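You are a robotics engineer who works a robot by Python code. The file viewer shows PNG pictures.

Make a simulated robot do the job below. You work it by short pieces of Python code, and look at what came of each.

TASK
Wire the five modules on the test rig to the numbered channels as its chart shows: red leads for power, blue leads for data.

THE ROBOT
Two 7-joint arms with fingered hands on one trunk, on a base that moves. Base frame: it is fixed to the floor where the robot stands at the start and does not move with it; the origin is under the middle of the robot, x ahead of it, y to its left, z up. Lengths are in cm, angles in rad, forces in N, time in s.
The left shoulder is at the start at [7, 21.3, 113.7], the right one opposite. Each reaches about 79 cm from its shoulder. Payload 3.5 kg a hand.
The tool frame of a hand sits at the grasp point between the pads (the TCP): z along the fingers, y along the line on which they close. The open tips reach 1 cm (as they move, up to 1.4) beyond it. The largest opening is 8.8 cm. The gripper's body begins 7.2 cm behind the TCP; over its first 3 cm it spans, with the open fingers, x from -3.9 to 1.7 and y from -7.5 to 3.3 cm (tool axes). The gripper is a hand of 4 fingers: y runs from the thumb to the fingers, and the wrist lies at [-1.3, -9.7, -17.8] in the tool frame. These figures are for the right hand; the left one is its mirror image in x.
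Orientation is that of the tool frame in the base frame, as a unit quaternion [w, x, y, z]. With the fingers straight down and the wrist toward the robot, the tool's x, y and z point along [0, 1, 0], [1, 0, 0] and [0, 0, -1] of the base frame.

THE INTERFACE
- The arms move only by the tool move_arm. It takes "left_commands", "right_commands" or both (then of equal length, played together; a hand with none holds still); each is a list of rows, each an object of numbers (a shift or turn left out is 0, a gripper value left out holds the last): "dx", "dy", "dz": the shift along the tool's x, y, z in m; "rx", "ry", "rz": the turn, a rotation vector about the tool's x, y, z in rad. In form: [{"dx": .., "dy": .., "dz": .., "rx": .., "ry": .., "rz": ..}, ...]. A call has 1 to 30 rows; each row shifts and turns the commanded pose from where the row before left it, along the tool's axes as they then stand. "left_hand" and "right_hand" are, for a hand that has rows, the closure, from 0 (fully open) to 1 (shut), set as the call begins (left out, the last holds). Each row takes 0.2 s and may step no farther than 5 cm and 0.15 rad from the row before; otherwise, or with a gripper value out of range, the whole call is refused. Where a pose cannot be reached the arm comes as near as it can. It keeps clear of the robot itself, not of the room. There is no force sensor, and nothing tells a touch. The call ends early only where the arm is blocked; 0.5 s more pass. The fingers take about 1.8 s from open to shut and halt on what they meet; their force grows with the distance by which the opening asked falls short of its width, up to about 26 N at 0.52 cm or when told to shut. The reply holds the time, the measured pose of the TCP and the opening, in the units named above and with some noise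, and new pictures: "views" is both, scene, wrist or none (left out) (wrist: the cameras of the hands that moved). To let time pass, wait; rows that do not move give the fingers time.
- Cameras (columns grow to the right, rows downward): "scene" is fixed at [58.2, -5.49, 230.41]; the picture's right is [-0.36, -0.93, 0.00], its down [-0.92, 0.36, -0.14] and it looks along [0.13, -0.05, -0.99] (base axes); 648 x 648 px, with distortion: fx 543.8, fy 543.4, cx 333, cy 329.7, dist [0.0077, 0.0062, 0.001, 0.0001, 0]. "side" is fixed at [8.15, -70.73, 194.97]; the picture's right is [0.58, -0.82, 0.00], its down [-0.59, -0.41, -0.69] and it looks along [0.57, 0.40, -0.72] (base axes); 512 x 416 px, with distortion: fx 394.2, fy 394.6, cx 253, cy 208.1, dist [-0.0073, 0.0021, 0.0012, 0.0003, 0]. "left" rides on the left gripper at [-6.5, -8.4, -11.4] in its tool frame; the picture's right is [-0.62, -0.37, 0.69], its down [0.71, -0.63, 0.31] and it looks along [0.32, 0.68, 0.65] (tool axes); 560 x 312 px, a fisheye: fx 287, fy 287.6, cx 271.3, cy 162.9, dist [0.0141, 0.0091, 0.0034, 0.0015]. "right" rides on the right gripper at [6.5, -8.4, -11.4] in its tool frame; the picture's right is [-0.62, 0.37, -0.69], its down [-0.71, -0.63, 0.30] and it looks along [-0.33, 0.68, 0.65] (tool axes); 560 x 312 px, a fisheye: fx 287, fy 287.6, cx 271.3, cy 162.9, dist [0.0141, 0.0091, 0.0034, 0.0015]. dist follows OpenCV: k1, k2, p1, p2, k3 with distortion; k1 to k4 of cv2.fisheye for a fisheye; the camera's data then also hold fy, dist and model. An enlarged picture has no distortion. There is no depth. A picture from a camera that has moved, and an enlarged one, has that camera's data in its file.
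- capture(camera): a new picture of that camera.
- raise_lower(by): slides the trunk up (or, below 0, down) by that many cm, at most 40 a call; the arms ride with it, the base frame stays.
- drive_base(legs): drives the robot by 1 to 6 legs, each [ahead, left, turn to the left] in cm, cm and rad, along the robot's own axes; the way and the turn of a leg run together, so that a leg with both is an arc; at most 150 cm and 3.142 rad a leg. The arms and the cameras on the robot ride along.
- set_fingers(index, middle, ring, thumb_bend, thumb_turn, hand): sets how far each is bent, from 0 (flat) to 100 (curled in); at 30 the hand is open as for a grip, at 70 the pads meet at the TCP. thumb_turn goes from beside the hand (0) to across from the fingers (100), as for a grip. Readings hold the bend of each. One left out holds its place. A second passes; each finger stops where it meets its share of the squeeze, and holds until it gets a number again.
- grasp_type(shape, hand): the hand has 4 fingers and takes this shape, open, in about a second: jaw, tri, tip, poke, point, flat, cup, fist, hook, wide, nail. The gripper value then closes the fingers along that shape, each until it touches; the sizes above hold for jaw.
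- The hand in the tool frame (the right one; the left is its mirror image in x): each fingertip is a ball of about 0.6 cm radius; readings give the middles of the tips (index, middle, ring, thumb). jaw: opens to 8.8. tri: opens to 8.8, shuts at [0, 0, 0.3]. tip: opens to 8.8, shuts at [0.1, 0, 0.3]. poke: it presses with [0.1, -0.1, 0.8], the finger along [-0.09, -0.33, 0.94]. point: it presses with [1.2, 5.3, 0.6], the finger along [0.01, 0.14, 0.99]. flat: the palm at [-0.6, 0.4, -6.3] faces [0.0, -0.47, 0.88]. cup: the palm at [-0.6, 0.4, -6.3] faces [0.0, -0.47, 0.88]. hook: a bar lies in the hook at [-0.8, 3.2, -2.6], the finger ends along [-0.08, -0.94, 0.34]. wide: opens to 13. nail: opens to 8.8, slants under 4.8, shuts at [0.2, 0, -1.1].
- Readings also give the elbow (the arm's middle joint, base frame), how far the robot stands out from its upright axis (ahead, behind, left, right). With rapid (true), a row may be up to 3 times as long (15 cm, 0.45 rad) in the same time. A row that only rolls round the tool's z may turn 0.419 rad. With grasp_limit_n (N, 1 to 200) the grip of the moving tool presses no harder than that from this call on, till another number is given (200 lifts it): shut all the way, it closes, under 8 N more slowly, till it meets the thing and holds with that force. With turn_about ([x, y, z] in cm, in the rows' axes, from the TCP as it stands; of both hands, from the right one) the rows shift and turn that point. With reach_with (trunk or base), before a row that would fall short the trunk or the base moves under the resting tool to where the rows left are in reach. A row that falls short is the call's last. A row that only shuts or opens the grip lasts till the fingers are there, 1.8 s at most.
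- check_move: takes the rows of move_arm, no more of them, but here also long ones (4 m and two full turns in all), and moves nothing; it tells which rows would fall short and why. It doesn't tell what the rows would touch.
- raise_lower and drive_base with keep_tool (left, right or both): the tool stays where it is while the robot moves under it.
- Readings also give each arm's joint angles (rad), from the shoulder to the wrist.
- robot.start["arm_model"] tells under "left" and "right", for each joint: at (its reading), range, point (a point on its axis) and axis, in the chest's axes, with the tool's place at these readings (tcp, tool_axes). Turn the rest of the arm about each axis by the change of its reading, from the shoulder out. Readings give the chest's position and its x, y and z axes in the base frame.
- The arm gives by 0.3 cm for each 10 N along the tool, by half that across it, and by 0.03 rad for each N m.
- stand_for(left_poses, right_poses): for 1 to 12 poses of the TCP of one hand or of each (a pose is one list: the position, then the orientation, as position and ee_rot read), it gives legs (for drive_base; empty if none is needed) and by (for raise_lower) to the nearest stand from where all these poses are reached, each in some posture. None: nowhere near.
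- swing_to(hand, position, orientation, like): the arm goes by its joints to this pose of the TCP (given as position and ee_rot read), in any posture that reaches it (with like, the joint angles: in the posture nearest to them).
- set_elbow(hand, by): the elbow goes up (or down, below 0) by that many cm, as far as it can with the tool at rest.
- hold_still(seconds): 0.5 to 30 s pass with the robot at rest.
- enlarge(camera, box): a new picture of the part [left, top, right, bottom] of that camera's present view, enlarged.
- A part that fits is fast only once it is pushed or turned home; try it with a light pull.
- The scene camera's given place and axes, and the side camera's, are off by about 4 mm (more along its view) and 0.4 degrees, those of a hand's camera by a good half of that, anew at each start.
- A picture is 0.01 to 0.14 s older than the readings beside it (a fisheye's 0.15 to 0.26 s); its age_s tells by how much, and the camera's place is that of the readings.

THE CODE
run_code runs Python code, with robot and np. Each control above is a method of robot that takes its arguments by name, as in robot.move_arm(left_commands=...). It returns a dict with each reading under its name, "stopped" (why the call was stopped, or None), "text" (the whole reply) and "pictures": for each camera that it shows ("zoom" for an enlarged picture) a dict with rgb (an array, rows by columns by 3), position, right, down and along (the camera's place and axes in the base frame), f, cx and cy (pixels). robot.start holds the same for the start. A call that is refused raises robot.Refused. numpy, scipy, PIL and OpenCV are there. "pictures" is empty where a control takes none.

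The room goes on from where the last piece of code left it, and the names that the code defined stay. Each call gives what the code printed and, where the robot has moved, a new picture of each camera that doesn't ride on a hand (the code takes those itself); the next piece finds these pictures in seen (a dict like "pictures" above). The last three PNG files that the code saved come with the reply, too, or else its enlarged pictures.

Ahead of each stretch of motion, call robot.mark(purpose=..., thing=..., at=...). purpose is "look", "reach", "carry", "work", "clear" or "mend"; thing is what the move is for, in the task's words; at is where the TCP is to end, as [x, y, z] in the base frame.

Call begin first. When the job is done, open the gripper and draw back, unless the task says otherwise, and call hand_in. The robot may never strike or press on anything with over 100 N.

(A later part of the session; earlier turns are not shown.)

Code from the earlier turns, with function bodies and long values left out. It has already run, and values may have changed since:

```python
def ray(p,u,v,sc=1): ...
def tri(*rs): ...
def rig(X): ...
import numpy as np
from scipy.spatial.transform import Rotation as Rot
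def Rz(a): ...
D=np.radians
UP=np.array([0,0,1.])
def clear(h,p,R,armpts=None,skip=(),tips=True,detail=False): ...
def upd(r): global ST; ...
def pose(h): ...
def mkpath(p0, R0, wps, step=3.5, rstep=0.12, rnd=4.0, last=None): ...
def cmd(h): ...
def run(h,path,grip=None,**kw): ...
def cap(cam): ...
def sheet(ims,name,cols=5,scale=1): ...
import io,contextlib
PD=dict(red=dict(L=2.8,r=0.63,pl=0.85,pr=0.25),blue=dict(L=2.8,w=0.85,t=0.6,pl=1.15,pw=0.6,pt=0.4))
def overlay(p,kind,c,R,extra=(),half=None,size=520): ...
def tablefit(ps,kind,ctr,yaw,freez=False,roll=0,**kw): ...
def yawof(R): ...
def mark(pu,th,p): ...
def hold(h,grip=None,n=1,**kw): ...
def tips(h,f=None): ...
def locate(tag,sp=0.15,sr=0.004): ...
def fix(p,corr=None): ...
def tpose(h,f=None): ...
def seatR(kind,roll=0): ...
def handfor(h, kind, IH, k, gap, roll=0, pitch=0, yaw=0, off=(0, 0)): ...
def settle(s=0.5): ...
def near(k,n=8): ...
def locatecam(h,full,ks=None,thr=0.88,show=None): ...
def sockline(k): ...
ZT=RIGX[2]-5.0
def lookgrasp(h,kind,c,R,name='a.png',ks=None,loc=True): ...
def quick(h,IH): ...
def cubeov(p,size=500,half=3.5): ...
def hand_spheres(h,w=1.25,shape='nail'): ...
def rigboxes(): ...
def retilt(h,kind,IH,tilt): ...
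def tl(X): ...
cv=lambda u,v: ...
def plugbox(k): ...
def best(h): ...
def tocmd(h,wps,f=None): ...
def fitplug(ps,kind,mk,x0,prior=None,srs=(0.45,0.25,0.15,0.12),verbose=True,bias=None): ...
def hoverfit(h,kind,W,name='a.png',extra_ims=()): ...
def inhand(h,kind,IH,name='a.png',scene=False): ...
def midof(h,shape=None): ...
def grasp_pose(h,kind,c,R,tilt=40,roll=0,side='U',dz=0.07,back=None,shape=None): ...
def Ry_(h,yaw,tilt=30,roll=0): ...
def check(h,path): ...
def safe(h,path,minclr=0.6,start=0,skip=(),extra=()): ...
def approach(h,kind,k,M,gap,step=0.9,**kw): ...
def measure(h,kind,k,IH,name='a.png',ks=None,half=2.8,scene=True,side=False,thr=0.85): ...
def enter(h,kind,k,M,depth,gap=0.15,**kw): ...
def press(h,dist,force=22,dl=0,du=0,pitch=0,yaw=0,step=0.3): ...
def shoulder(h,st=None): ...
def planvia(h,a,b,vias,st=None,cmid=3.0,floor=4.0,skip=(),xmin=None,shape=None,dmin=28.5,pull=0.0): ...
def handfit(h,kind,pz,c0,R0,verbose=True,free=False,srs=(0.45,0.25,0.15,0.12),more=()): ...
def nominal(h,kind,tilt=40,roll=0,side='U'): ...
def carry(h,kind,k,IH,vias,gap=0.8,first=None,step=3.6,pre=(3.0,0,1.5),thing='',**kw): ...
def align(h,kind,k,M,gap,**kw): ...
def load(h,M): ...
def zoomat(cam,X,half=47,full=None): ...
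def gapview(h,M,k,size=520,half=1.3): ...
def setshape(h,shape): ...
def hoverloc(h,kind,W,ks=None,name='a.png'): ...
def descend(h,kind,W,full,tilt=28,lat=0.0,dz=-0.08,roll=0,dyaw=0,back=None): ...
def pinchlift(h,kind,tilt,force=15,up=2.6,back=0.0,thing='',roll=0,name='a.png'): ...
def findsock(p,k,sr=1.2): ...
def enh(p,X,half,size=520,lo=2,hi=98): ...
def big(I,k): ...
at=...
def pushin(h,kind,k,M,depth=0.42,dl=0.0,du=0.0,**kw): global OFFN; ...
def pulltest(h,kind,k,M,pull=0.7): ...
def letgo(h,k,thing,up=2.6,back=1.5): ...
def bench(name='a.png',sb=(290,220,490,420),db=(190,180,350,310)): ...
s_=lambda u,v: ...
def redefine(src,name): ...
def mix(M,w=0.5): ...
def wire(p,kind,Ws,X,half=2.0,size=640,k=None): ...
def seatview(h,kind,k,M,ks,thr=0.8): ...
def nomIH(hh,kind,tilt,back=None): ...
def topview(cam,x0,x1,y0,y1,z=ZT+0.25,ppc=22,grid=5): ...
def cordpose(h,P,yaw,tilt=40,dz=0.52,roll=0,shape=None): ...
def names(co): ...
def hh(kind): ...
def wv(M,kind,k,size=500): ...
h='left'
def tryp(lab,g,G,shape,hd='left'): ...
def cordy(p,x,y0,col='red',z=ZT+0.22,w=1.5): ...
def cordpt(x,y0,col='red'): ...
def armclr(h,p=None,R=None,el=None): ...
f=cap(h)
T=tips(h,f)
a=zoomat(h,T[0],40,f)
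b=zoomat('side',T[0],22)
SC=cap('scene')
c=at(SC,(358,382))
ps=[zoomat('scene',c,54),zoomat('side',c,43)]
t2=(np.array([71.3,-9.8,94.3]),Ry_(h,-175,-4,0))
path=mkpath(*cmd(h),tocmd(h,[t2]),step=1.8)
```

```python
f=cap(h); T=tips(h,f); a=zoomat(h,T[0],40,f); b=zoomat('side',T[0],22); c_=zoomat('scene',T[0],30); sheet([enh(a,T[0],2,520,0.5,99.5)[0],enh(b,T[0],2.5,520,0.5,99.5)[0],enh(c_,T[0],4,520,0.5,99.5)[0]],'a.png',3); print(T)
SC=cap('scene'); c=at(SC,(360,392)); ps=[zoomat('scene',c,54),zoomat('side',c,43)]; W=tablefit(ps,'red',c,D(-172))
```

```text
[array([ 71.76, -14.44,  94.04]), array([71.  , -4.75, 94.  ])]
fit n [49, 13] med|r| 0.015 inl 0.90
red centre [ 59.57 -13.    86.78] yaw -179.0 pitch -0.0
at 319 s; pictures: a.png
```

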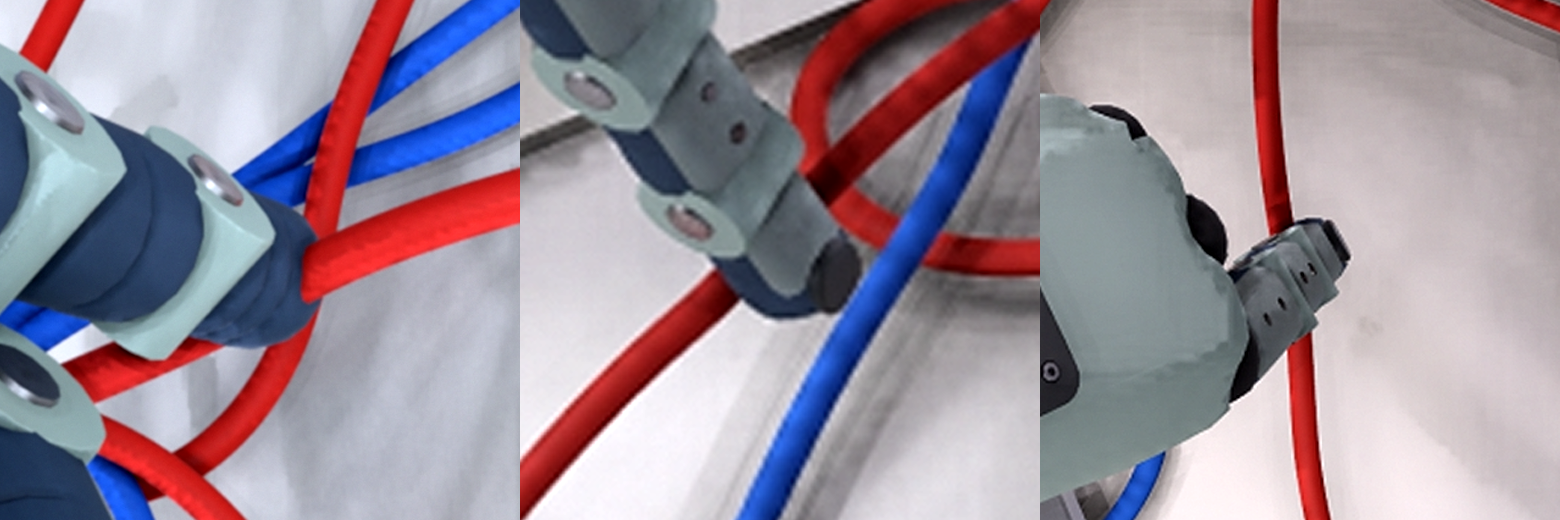

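```python
h='left'
def idxpose(P,yaw,tilt,off=(-0.18,1.66,-1.1)):
    G=Ry_(h,yaw,tilt,0); return np.array(P,float)-G@np.array(off),G
wp=[idxpose((69.5,-15,101),-172,0),idxpose((69,-17,104.5),-165,5),idxpose((75,-25,105),-125,12),idxpose((79.5,-30.5,103),-97,18),idxpose((79.5,-29.5,99.5),-95,20),idxpose((79.3,-24.5,94.5),-95,20),idxpose((79,-21.5,92),-95,20)]
path=mkpath(*cmd(h),tocmd(h,wp[:4]),step=2.2,rstep=0.1,rnd=2); path2=mkpath(*path[-1],tocmd(h,wp[4:]),step=1.6,rnd=2)
safe(h,path+path2,minclr=1.0)
mark('mend','lay the red plug in a free patch',wp[-1][0]); run(h,path,grip=0.79); settle()
sheet([big(cap(h)['rgb'],1.5),big(zoomat('side',[78,-28,94],50)['rgb'],1.12)],'a.png',2)
```

```text
left 30 rows; worst clr (4.07, 'card', 0) min margin 0.09 max err 0.00 q [ 2.01  1.2   1.01  2.28  0.82  0.46 -0.37] elbow [ 58.11   9.9  117.97]
every row is in reach
left t=328.0 at [ 77.77 -30.71 101.94] err [ 0.21 -0.07  0.01] rot err deg [ 0.19 -0.25 -0.14] open 1.91
at 329 s; pictures: scene, side, a.png
```

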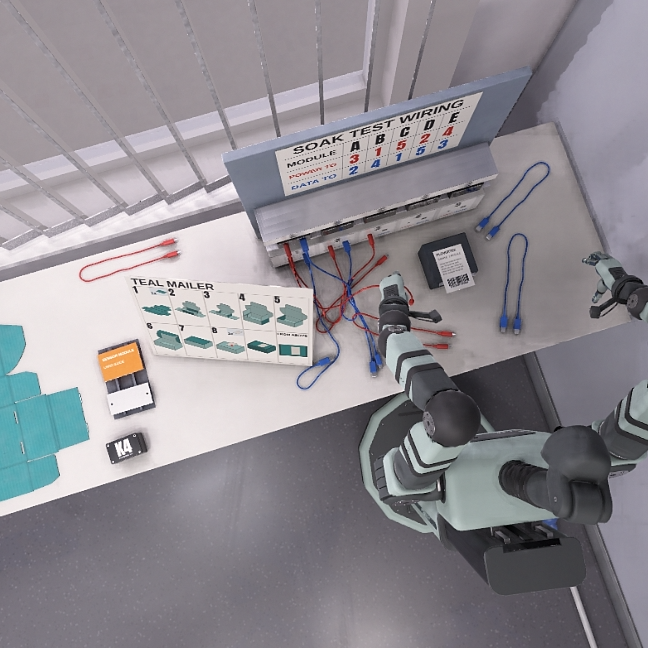

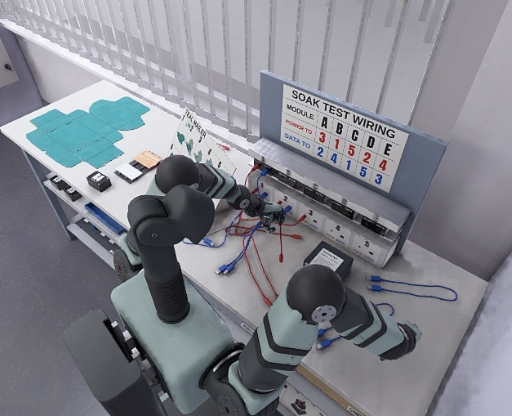

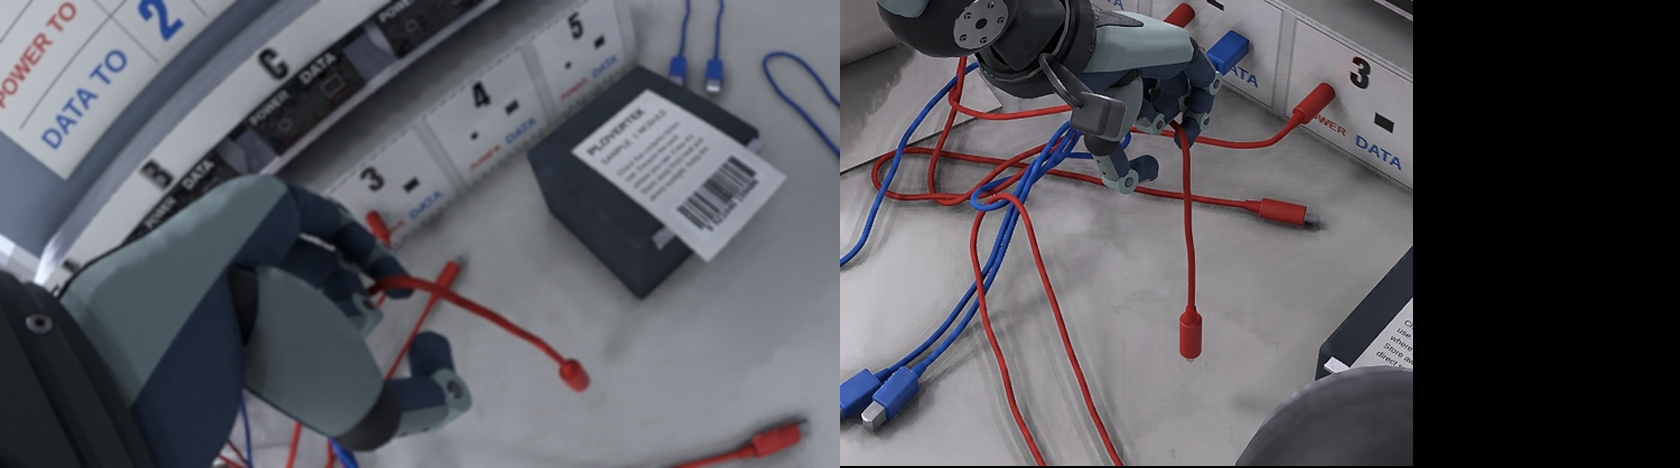

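```python
f=cap(h); T=tips(h,f); a=zoomat(h,T[0],40,f); b=zoomat('side',T[0],22); sheet([enh(a,T[0],2,520,0.5,99.5)[0],enh(b,T[0],2.5,520,0.5,99.5)[0]],'a.png',2); print(T)
print(tri(ray(fix(f),577/1.5,378/1.5),ray(fix(cap('side')),281,259)))
```

```text
[array([ 79.29, -30.7 , 103.02]), array([ 76.35, -30.33, 103.24])]
(array([ 76.09, -33.87,  90.67]), [0.004, 0.004])
at 329 s; pictures: a.png
```

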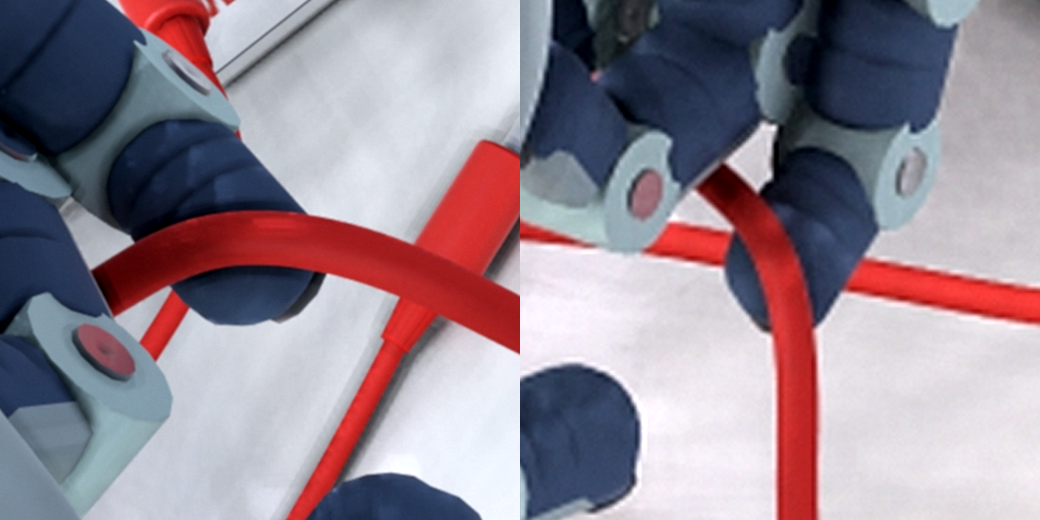

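```python
wp=[idxpose((80.6,-30.7,100.3),-95,20),idxpose((80.2,-27.5,95.5),-93,20),idxpose((79,-23.5,91.5),-92,20)]
path2=mkpath(*cmd(h),tocmd(h,wp),step=1.6,rnd=2); safe(h,path2,minclr=1.0); run(h,path2); hold(h,0.45,grasp_limit_n=5); settle()
sheet([big(cap(h)['rgb'],1.5),big(zoomat('side',[78,-28,90],50)['rgb'],1.12)],'a.png',2)
```

```text
left 11 rows; worst clr (5.05, 'table', 10) min margin 0.19 max err 0.00 q [ 2.04  1.08  0.95  2.29  0.8   0.53 -0.21] elbow [ 60.24   7.61 119.4 ]
every row is in reach
left t=331.2 at [ 77.12 -23.47  90.28] err [ 0.04  0.13 -0.06] rot err deg [ 0.15 -0.2  -0.3 ] open 1.83
open 4.83 tips [0.02, 3.06, -0.96] [0.04, -3.14, -1.17] None
at 333 s; pictures: scene, side, a.png
```

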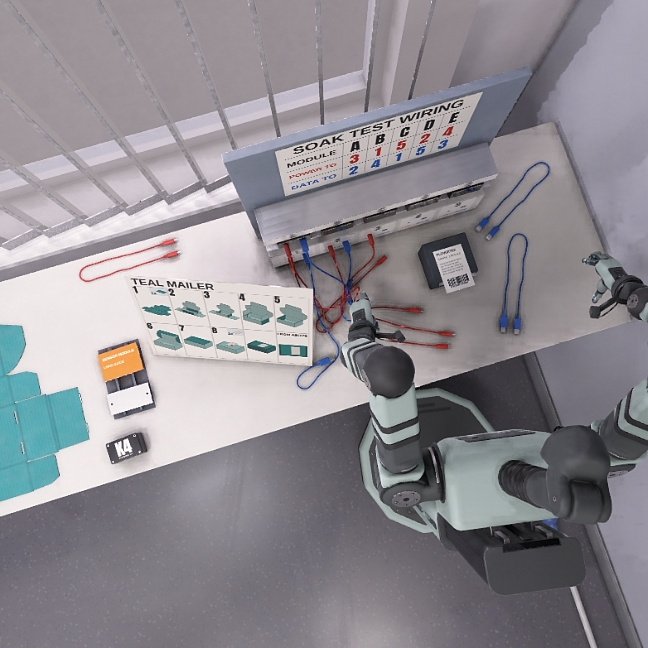

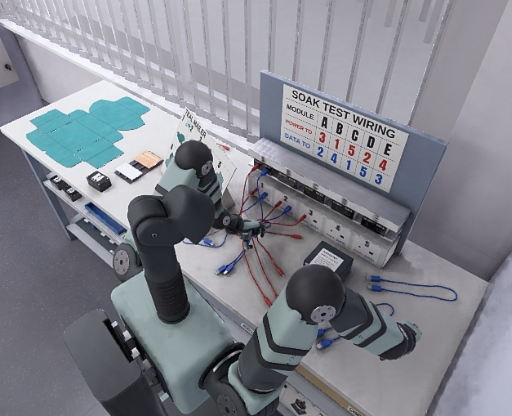

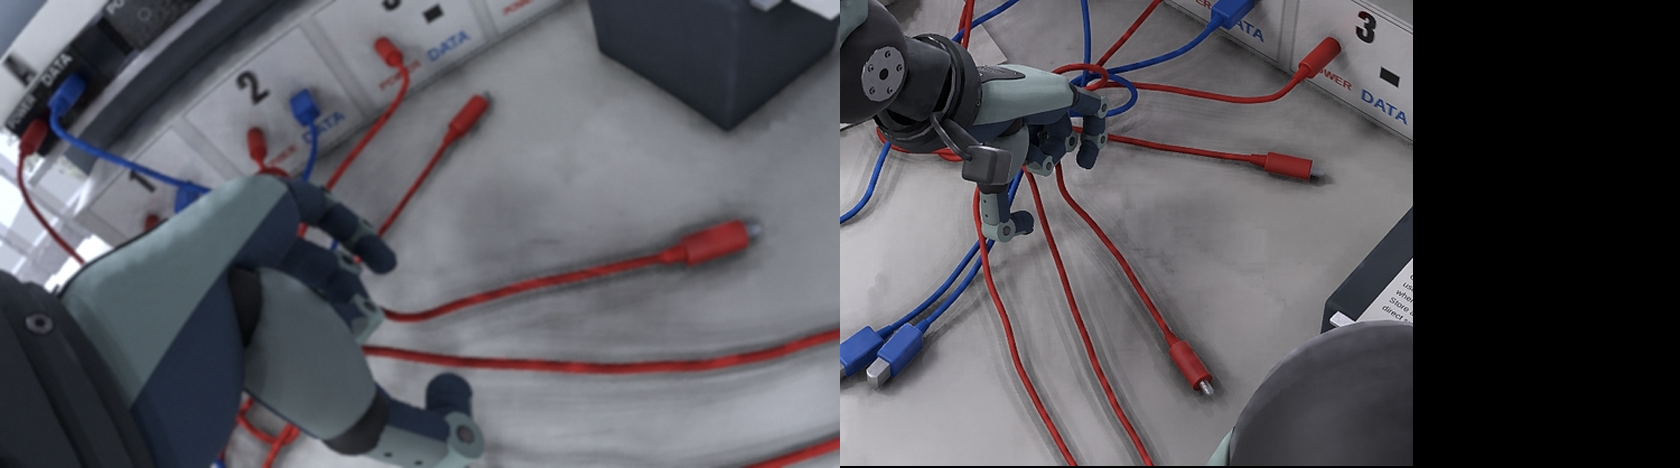

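```python
SC=cap('scene'); c=at(SC,(414,310)); ps=[zoomat('scene',c,54),zoomat('side',c,43)]; W=tablefit(ps,'red',c,D(-115))
g,G=grasp_pose(h,'red',*W,tilt=30,dz=-0.1); print(clear(h,g,G,detail=True,tips=False)); hov=(g+UP*2.6,G); a=best(h)
path=mkpath(*cmd(h),tocmd(h,[(a[0]+np.array([-1.0,-4,1.0]),Ry_(h,-100,24,0)),hov]),step=2.0,rnd=2); safe(h,path,minclr=0.6,extra=tocmd(h,[(g,G)]))
mark('reach','red lead from channel 1, free plug',g); run(h,path,grip=0.78); settle()
def refit(h,kind,W,ks,name='a.png',guess=None):
    c=(guess if guess is not None else W[0]-W[1][:,0]*PD[kind]['L']/2); W=(c+W[1][:,0]*PD[kind]['L']/2,W[1])
    W,full=hoverloc(h,kind,W,ks=ks,name=None); c=W[0]-W[1][:,0]*1.36; sc=zoomat('scene',c,54); pz=zoomat(h,c,62,full); pz['dx']=full['dx']
    sheet([overlay(pz,kind,*W,extra=tips(h,full),size=480,half=3.4),overlay(sc,kind,*W,size=480,half=3.4)],name,2); return W,full
W,full=refit(h,'red',W,['3d','4p','4d'])
```

```text
fit n [73, 61] med|r| 0.014 inl 0.99
red centre [ 74.14 -34.99  86.78] yaw -115.8 pitch -0.0
{'table': 0.2, 'printer': 5.1}
left 8 rows; worst clr (2.87, 'table', 7) min margin 0.22 max err 0.00 q [ 2.24  0.37  0.18  2.14 -0.32  0.32 -0.32] elbow [ 64.68  -8.61 128.78]
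every row is in reach
left t=334.8 at [ 74.28 -34.82  88.29] err [ 0.12 -0.07  0.02] rot err deg [ 0.19 -0.14 -0.08] open 2.01
sockets used ['3d', '4p'] 68 shift [-0.03 -0.07 -0.  ]
Traceback (most recent call last):
  File "code155", line 9, in <module>
    W,full=refit(h,'red',W,['3d','4p','4d'])
           ~~~~~^^^^^^^^^^^^^^^^^^^^^^^^^^^^
  File "code155", line 7, in refit
    W,full=hoverloc(h,kind,W,ks=ks,name=None); c=W[0]-W[1][:,0]*1.36; sc=zoomat('scene',c,54); pz=zoomat(h,c,62,full); pz['dx']=full['dx']
           ~~~~~~~~^^^^^^^^^^^^^^^^^^^^^^^^^^
  File "code81", line 17, in hoverloc
    W2=tablefit([pz],kind,c-R[:,0]*PD[kind]['L']/2,yawof(R)); print('moved',W2[0]-c,'tips in plug frame',[W2[1].T@(t-W2[0]) for t in tips(h,full)])
  File "code52", line 26, in fitplug
    if not E or E[0][0]['cam']!=ps[0]['cam']: raise RuntimeError('plug not found')
                                              ^^^^^^^^^^^^^^^^^^^^^^^^^^^^^^^^^^^^
RuntimeError: plug not found
at 335 s; pictures: scene, side, 1181_zoom.png, 1182_zoom.png, 1183_zoom.png
```

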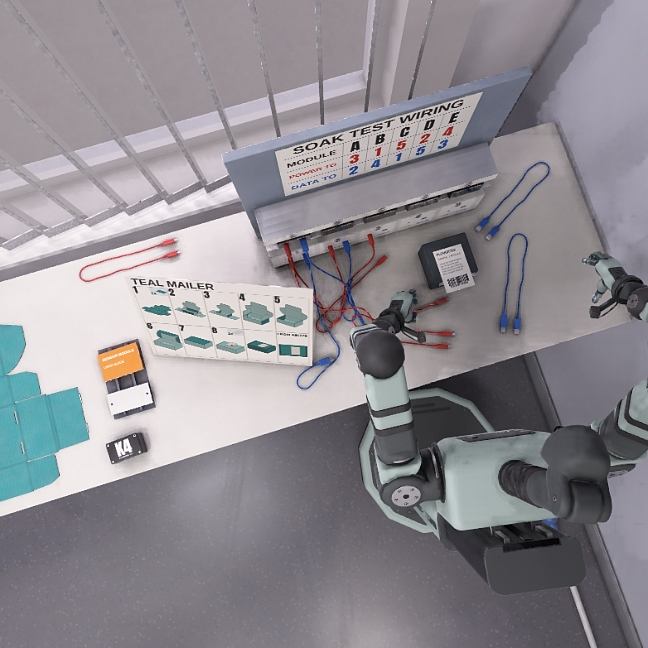

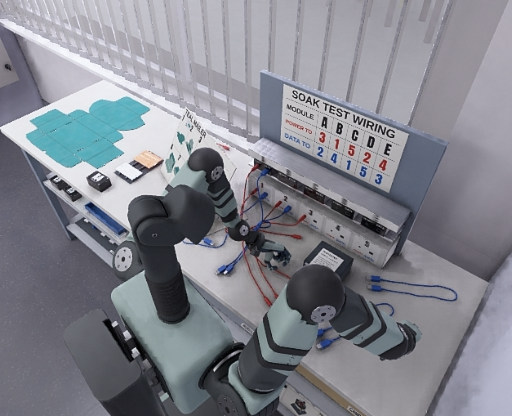

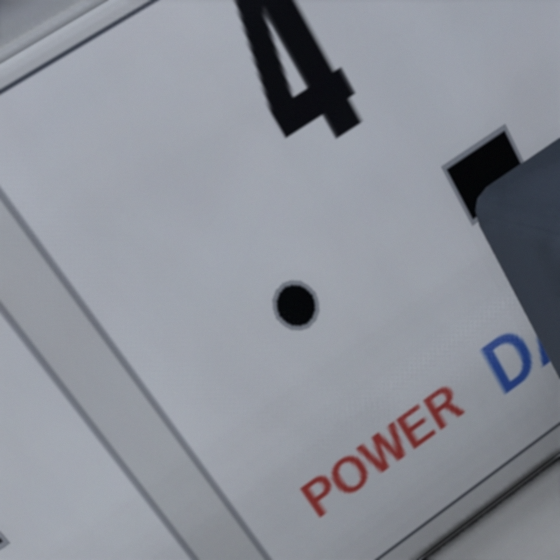

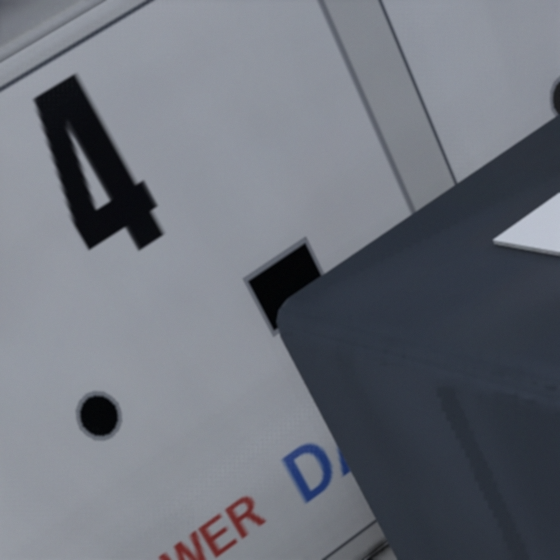

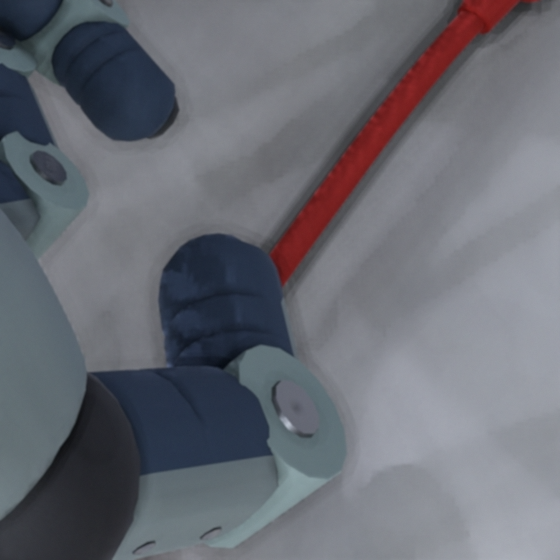

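```python
SC=cap('scene'); c=at(SC,(439,301)); ps=[zoomat('scene',c,54)]; W=tablefit(ps,'red',c,D(-88)); print(rig(W[0]))
sheet([topview('scene',60,92,-52,-12,ppc=18),big(cap(h)['rgb'],1.6)],'a.png',2)
for tilt in(28,34,40):
    for roll in(0,15,25):
        g,G=grasp_pose(h,'red',*W,tilt=tilt,dz=-0.1,roll=roll); print(tilt,roll,clear(h,g,G,detail=True,tips=False))
```

```text
fit n [73] med|r| 0.015 inl 1.00
red centre [ 73.82 -42.4   86.78] yaw -89.5 pitch 0.0
[ 21.98 -36.77  86.78]
28 0 {'table': 0.2, 'printer': -0.6, 'label': 2.7}
28 15 {'table': -0.5, 'printer': -0.1, 'label': 2.5}
28 25 {'table': -1.1, 'printer': 0.4, 'label': 2.5}
34 0 {'table': 0.1, 'printer': -0.4, 'label': 3.3}
34 15 {'table': -0.6, 'printer': -0.1, 'label': 3.0}
34 25 {'table': -1.1, 'printer': 0.4, 'label': 2.9}
40 0 {'table': -0.3, 'printer': -0.4, 'label': 3.7}
40 15 {'table': -0.6, 'printer': 0.0, 'label': 3.5}
40 25 {'table': -1.2, 'printer': 0.4, 'label': 3.3}
at 335 s; pictures: a.png
```

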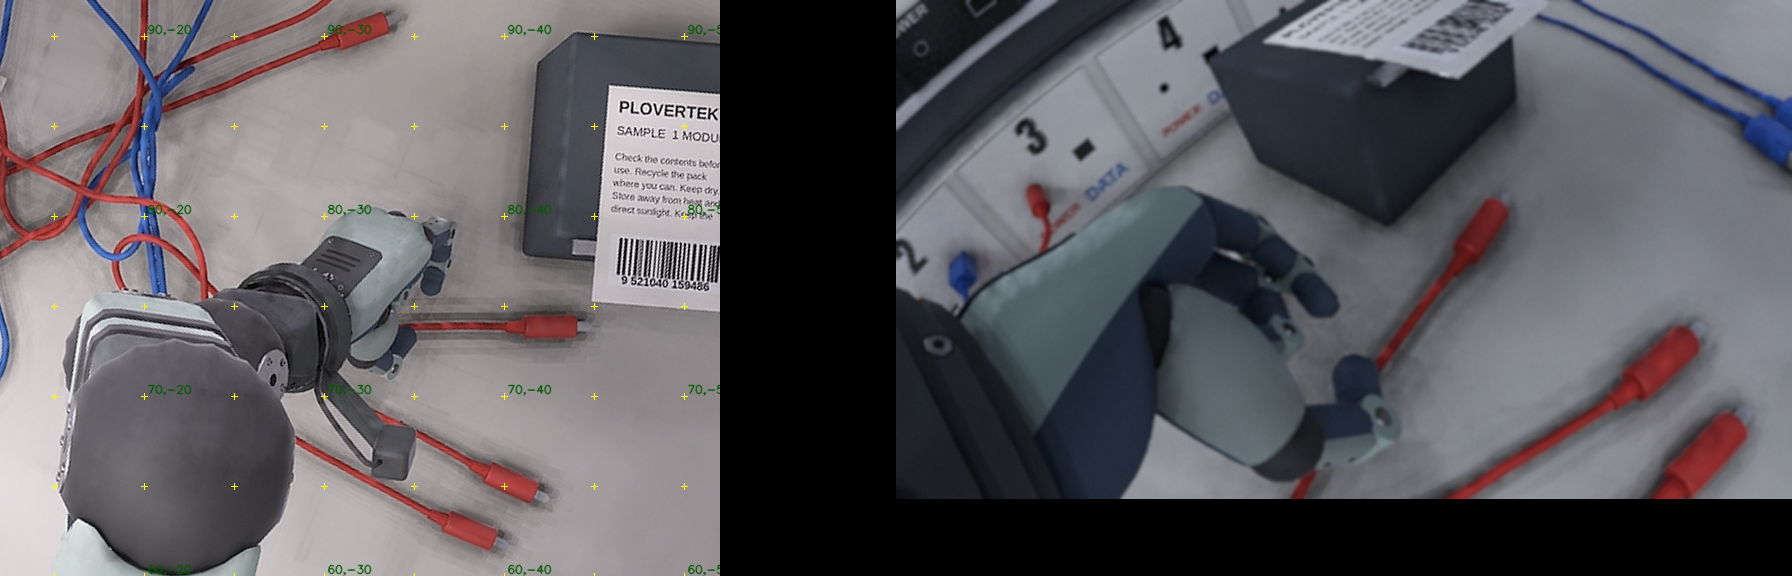

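```python
def turned(W,back,dyaw,tilt,dz,shift=(0,0,0)):
    g,G=grasp_pose(h,'red',*W,tilt=tilt,dz=dz,back=back); m=g+G@midof(h); Q=Rz(D(dyaw)); return m+Q@(g-m)+np.array(shift),Q@G
n0=turned(W,2.45,18,29,0.3,(-0.1,0,0)); n1=turned(W,2.45,18,29,0.3,(-1.5,-0.15,0)); print(clear(h,*n0,detail=True,tips=False),clear(h,*n1,detail=True,tips=False))
f=cap(h)
with contextlib.redirect_stdout(io.StringIO()) as f_: locatecam(h,f,['3d','4p'])
wps=tocmd(h,[(n0[0]+UP*2.0+np.array([-0.3,1.0,0]),n0[1]),(n0[0]+UP*1.2,n0[1]),n0,n1],f)
path=mkpath(*cmd(h),wps[:1],step=2.0)+[wps[1],wps[2]]+mkpath(*wps[2],wps[3:],step=0.5)
safe(h,path,minclr=0.25); mark('reach','red lead from channel 1, free plug',n1[0]); run(h,path); settle()
try: W,full=refit(h,'red',(W[0],Rz(D(14))@W[1]),['3d','4p','4d'],guess=W[0]-W[1][:,0]*1.4+np.array([-0.6,0,0]))
except Exception as e: print(e); sheet([big(cap(h)['rgb'],1.6),zoomat('scene',W[0],40)['rgb']],'a.png',2)
```

```text
{'table': 0.6, 'printer': 0.7, 'label': 3.2} {'table': 0.6, 'printer': 1.6, 'label': 3.2}
left 15 rows; worst clr (0.65, 'table', 9) min margin 0.28 max err 0.00 q [ 2.01 -0.1   0.84  2.1   1.12  0.65  1.37] elbow [ 64.56 -24.48 124.41]
every row is in reach
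left t=339.6 at [ 72.33 -41.58  85.9 ] err [-0.01  0.02 -0.13] rot err deg [ 0.15 -0.29 -0.17] open 1.97
sockets used ['3d'] 70 shift [-0.   -0.07 -0.08]
fit n [73] med|r| 0.008 inl 0.96
red centre [ 72.88 -42.44  86.78] yaw -83.1 pitch -0.0
moved [-0.52 -0.09  0.  ] tips in plug frame [array([-2.75,  1.25,  0.14]), array([-2.17, -1.95,  0.24])]
at 340 s; pictures: scene, side, a.png
```

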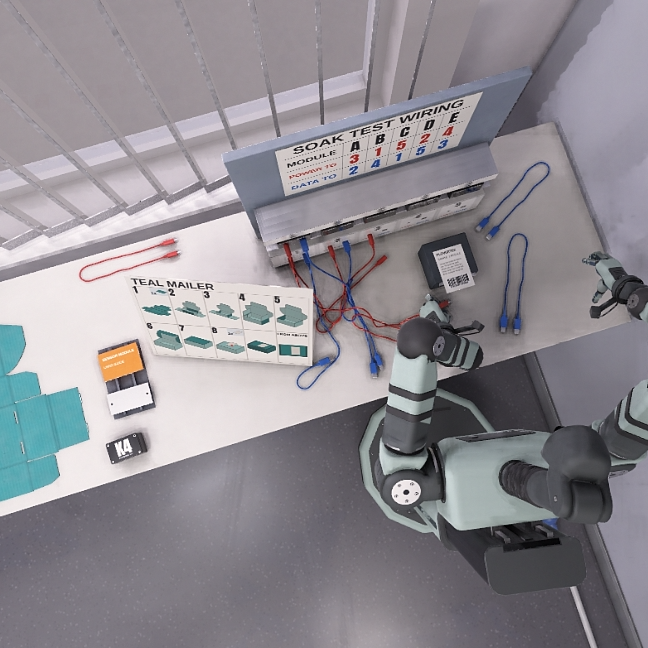

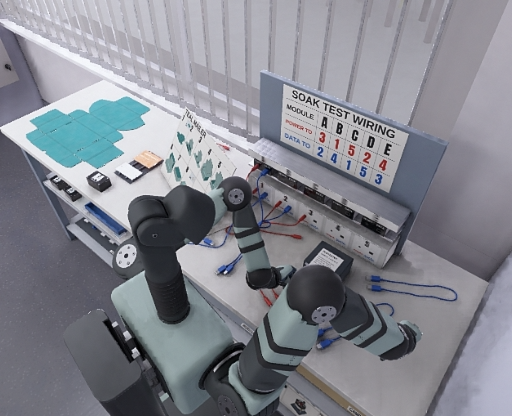

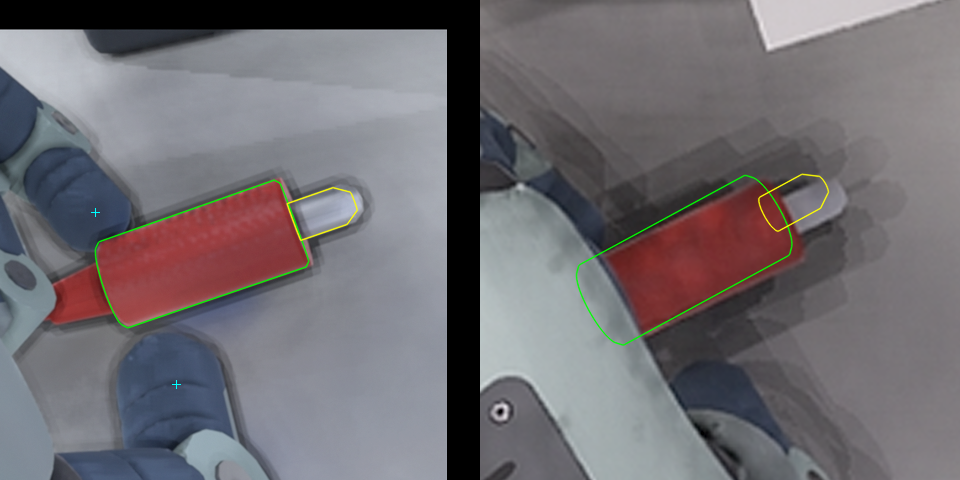

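```python
n2=turned(W,2.15,2.5,29,-0.08); print(clear(h,*n2,detail=True,tips=False))
path=mkpath(*cmd(h),tocmd(h,[n2],full),step=0.4,rstep=0.06); safe(h,path,minclr=0.1); run(h,path)
hold(h,1.0,grasp_limit_n=5); p0,R0=cmd(h); mark('carry','red lead from channel 1, free plug',p0+UP*2.8)
run(h,[(p0+(UP*2.8+np.array([-0.5,0.8,0]))*t,R0) for t in (0,0.2,0.5,0.8,1)],grip=1.0,grasp_limit_n=16); settle()
IH=inhand(h,'red',nominal(h,'red',29))[0]
```

```text
{'table': 0.2, 'printer': 0.6, 'label': 2.9}
left 5 rows; worst clr (0.38, 'table', 4) min margin 0.32 max err 0.00 q [1.95 0.08 0.86 2.11 0.98 0.76 0.99] elbow [ 66.85 -19.64 123.03]
every row is in reach
left t=341.4 at [ 72.77 -41.94  85.67] err [ 0.17  0.   -0.09] rot err deg [ 0.32 -0.38  0.1 ] open 1.97
open 1.05 tips [-0.35, 0.93, -1.16] [-0.34, -1.29, -1.21] None
left t=344.6 at [ 72.28 -41.12  88.5 ] err [ 0.18  0.02 -0.06] rot err deg [ 0.34 -0.32 -0.34] open 0.7
fit n [54] med|r| 0.004 inl 0.98
in hand: pinch at [-2.34  0.01 -0.16] tilt 21.2 yaw -11.2 roll 0.7 bias -0.002
at 345 s; pictures: scene, side, a.png
```

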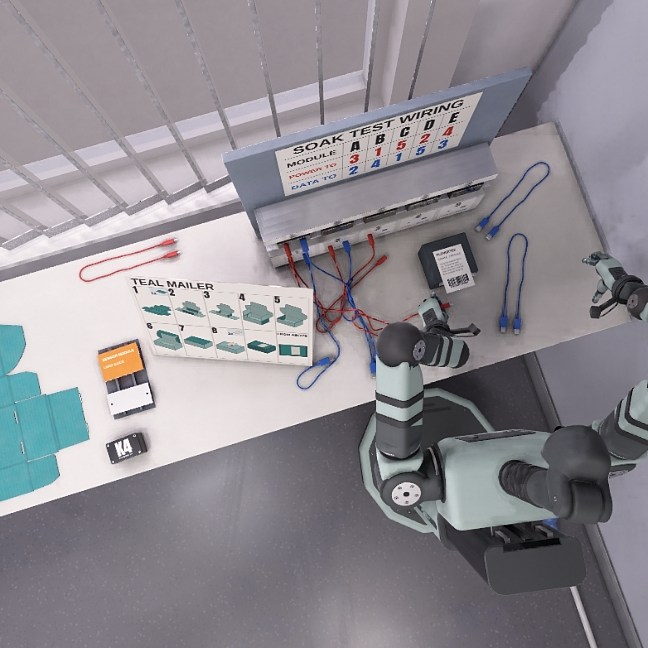

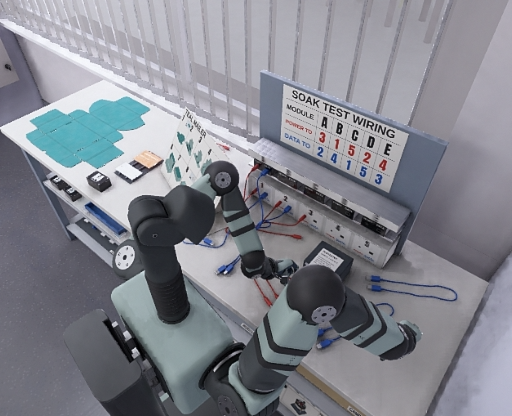

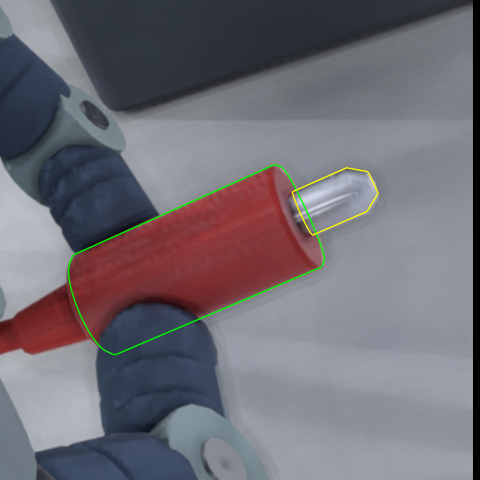

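```python
def inhand2(h,kind,IH,cams=('scene',),name='a.png'):
    f=cap(h); pt,Rt=tpose(h,f); c=pt+Rt@(IH[0]-IH[1][:,0]*0.9); z=zoomat(h,c,58,f); more=[zoomat(cm,c,54 if cm=='scene' else 43) for cm in cams]
    IH2,W=handfit(h,kind,z,*IH,more=more,srs=(0.3,0.2,0.15,0.12)); sheet([overlay(p,kind,*W,size=480,half=3) for p in [z]+more],name,3); return IH2
IH2=inhand2(h,'red',IH); print(ST['left_fingertips'])
sheet([topview('scene',60,98,-52,-4,ppc=16),topview('side',60,98,-52,-4,ppc=16)],'b.png',2)
```

```text
fit n [54, 53] med|r| 0.011 inl 0.84
in hand: pinch at [-2.4   0.11 -0.33] tilt 22.1 yaw -11.1 roll 0.6 bias -0.014
[[-0.57, 0.78, -1.17], [0.67, -0.21, -4.91], [2.03, -0.51, -5.53], [-0.23, -1.22, -1.24]]
at 345 s; pictures: a.png, b.png
```

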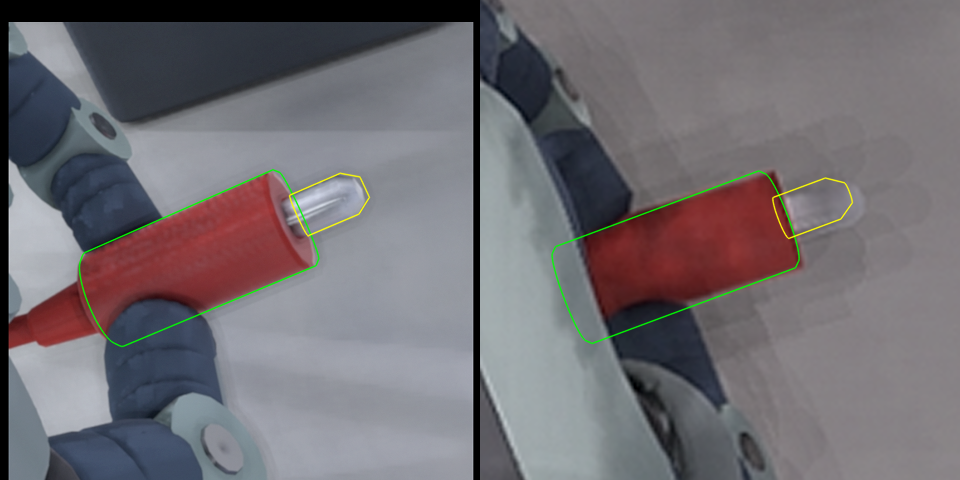

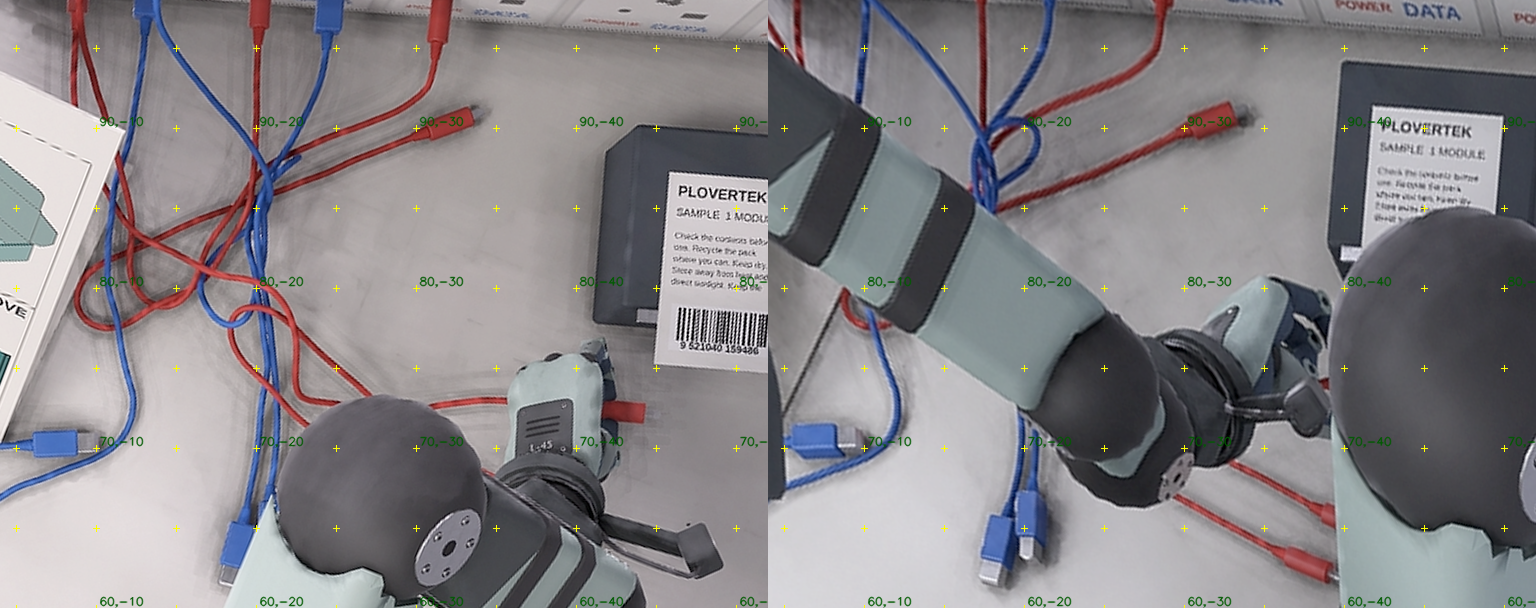

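```python
pt_,Rt_=best(h); c=pt_+Rt_@IH2[0]; R=Rt_@IH2[1]; m=c-R[:,0]*2.15; print(m,np.degrees(yawof(R)))
Wt=(np.array([m[0]-0.9,m[1]+1.0,ZT+0.65]),Rz(D(-88))); Wt=(Wt[0]+Wt[1][:,0]*2.15,Wt[1])
g,G=grasp_pose(h,'red',*Wt,tilt=31,dz=0.15); G=Rz(D(5))@G; print(clear(h,g,G,detail=True,tips=False))
path=mkpath(*cmd(h),tocmd(h,[(g,G)]),step=0.9,rstep=0.06); safe(h,path,minclr=0.1); mark('mend','grip the red plug anew',g); run(h,path); hold(h,0.79,grasp_limit_n=5); settle()
W,full=refit(h,'red',Wt,['3d','4p','4d'])
```

```text
[ 71.89 -40.97  89.98] -91.80482845681449
{'table': 0.5, 'printer': 3.0, 'label': 4.7}
left 5 rows; worst clr (0.49, 'table', 4) min margin 0.29 max err 0.00 q [1.95 0.13 0.85 2.22 0.95 0.86 0.97] elbow [ 67.25 -17.9  122.96]
every row is in reach
left t=346.7 at [ 70.94 -40.46  85.74] err [ 0.13 -0.03 -0.14] rot err deg [ 0.24 -0.17  0.  ] open 0.69
open 1.9 tips [-0.37, 1.53, -0.93] [-0.27, -1.76, -1.09] None
sockets used ['3d'] 71 shift [ 0.04 -0.15  0.04]
fit n [71] med|r| 0.006 inl 0.87
red centre [ 71.02 -40.93  86.78] yaw -93.2 pitch -0.0
moved [-0.12 -0.2  -0.  ] tips in plug frame [array([-2.38,  1.42, -0.07]), array([-1.84, -1.67,  0.02])]
at 349 s; pictures: scene, side, a.png
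```

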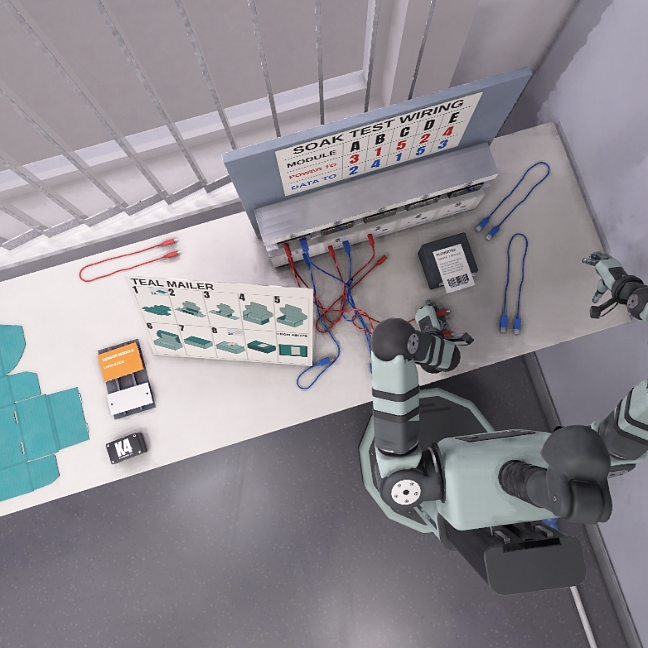

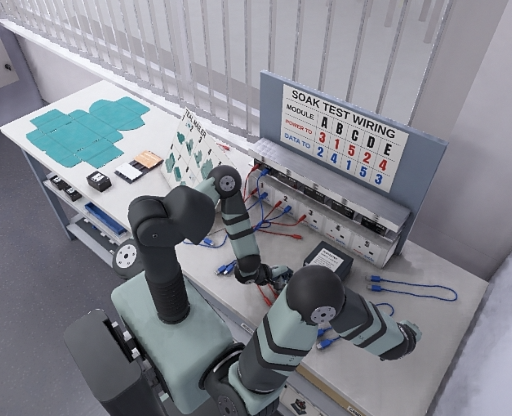

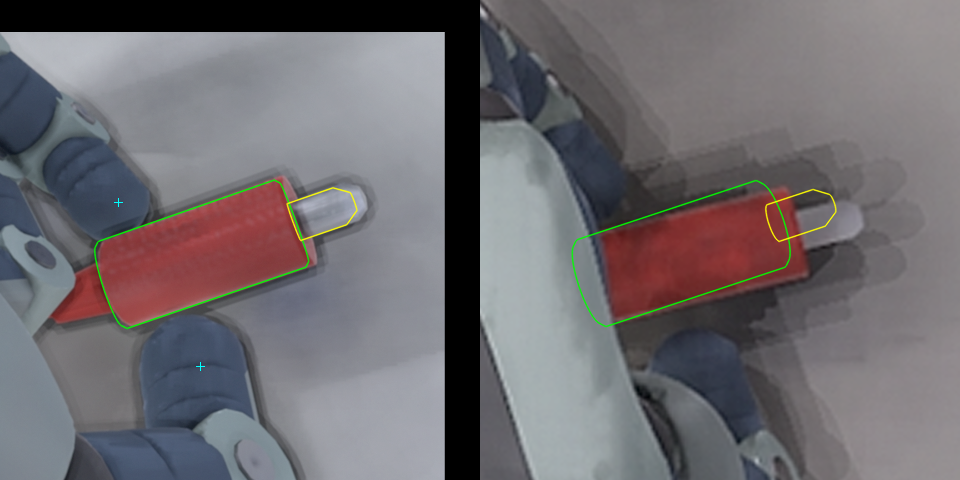

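```python
c=W[0]-W[1][:,0]*1.1+np.array([-0.15,0,0]); sc=zoomat('scene',c,54); W=tablefit([sc],'red',c,yawof(W[1]))
W,full=hoverfit(h,'red',W,extra_ims=[overlay(sc,'red',*W,size=560,half=3.4)])
print(best(h)[0],tpose(h,full)[0],pose(h)[0],cmd(h)[0])
```

```text
fit n [68] med|r| 0.013 inl 0.97
red centre [ 70.91 -41.12  86.78] yaw -97.9 pitch -0.0
fit n [70] med|r| 0.007 inl 0.93
camera shift [-0.13 -0.38  0.16] prior [-0.02 -0.04  0.01] dyaw 4.8 tips in plug frame [array([-2.38,  1.34,  0.04]), array([-1.84, -1.75,  0.13])]
[ 70.98 -40.41  85.73] [ 70.86 -40.75  85.88] [ 70.96 -40.45  85.74] [ 70.81 -40.43  85.88]
at 349 s; pictures: a.png
```

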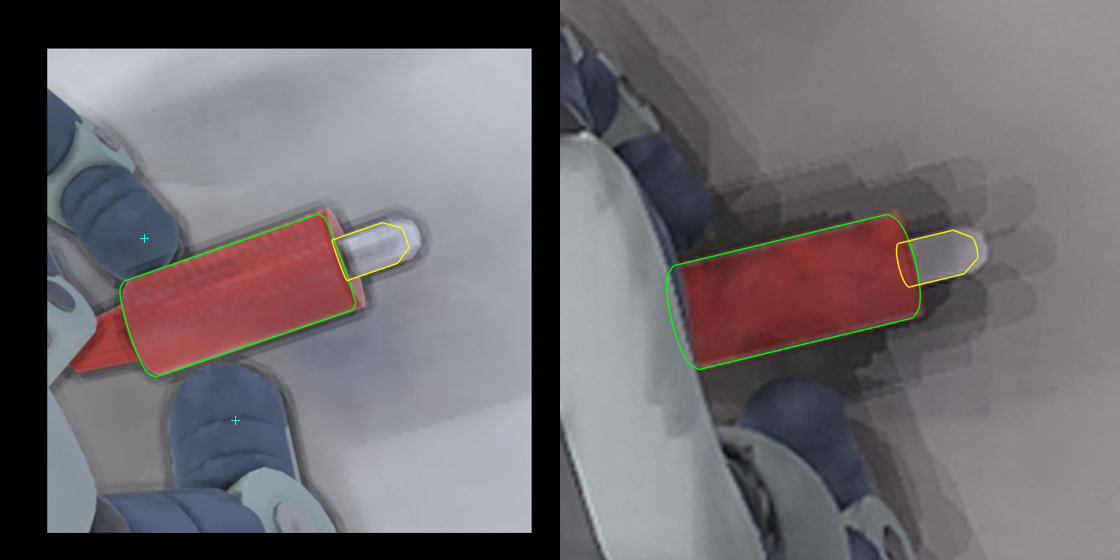

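```python
full=cap(h); c=W[0]-W[1][:,0]*1.3; pz=zoomat(h,c,58,full); sc=zoomat('scene',c,54)
def freefit(ps,kind,W,zmin=True):
    c0=W[0]-W[1][:,0]*PD[kind]['L']/2; y0=yawof(W[1])
    def mk(x):
        R=Rz(y0+x[3])@Rot.from_rotvec([0,-x[4],0]).as_matrix(); return c0+x[:3]+R[:,0]*PD[kind]['L']/2,R
    x=fitplug(ps,kind,mk,np.zeros(6),lambda x:np.r_[(c0[2]+x[2]-ZT-hh(kind)-abs(x[4])*PD[kind]['L']/2)/0.1,x[4]/0.3,(x[5]+0.006)/0.012],bias=5); W=mk(x); print('centre',c0+x[:3],'yaw %.1f pitch %.1f'%(np.degrees(y0+x[3]),np.degrees(x[4]))); return W
Wf=freefit([pz,sc],'red',W); print([Wf[1].T@(t-Wf[0]) for t in tips(h,full)],np.degrees(yawof(-best(h)[1]*np.array([1,1,1]))))
sheet([overlay(pz,'red',*Wf,extra=tips(h,full),size=480,half=3.4),overlay(sc,'red',*Wf,size=480,half=3.4)],'a.png',2)
```

```text
fit n [50, 70] med|r| 0.008 inl 0.97
centre [ 70.91 -41.15  86.8 ] yaw -98.8 pitch 8.8
[array([-2.94,  1.32,  0.1 ]), array([-2.09, -1.71,  0.05])] -82.60092353511483
at 349 s; pictures: a.png
```

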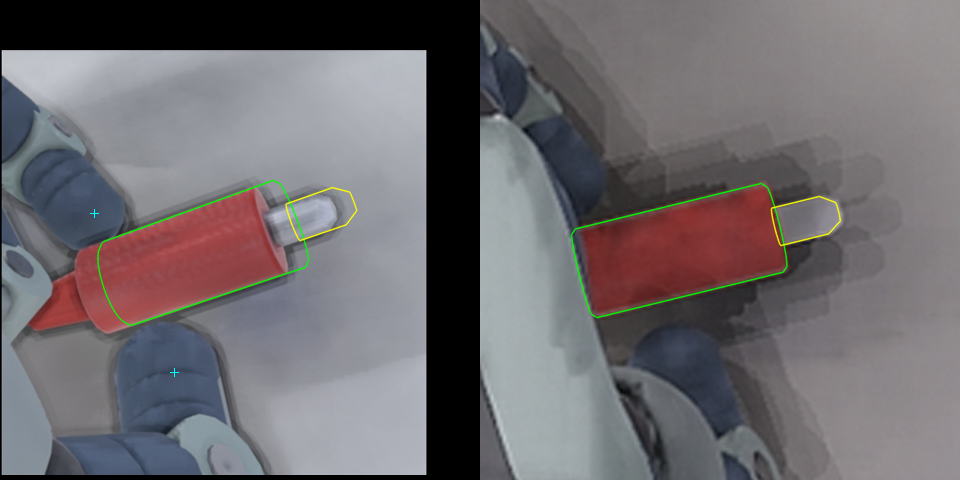

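```python
c=Wf[0]-Wf[1][:,0]*1.4; Wt=(np.array([c[0],c[1]+0.2,ZT+0.65]),Rz(D(-100))); Wt=(Wt[0]+Wt[1][:,0]*1.4,Wt[1])
g,G=grasp_pose(h,'red',*Wt,tilt=26.5,dz=0.35); print(clear(h,g,G,detail=True,tips=False))
path=mkpath(*cmd(h),tocmd(h,[(g,G)]),step=0.9,rstep=0.08); safe(h,path,minclr=0.3); run(h,path); settle()
sc=zoomat('scene',c,54); W=tablefit([sc],'red',c,D(-99)); W,full=hoverfit(h,'red',W,extra_ims=[overlay(sc,'red',*W,size=560,half=3.4)])
```

```text
{'table': 0.7, 'printer': 2.1, 'label': 3.4}
left 6 rows; worst clr (0.53, 'table', 0) min margin 0.29 max err 0.00 q [1.89 0.43 0.92 2.21 0.63 0.75 0.17] elbow [ 68.1   -9.42 120.64]
every row is in reach
left t=350.6 at [ 70.8  -40.54  86.19] err [-0.01  0.04  0.01] rot err deg [ 0.05 -0.35 -0.26] open 1.91
fit n [60] med|r| 0.011 inl 1.00
red centre [ 70.99 -41.2   86.78] yaw -96.2 pitch -0.0
fit n [67] med|r| 0.002 inl 0.97
camera shift [-0.05 -0.26 -0.01] prior [-0.13 -0.02  0.03] dyaw 0.1 tips in plug frame [array([-2.01,  1.45,  0.32]), array([-2.26, -1.68,  0.38])]
at 351 s; pictures: scene, side, a.png
```

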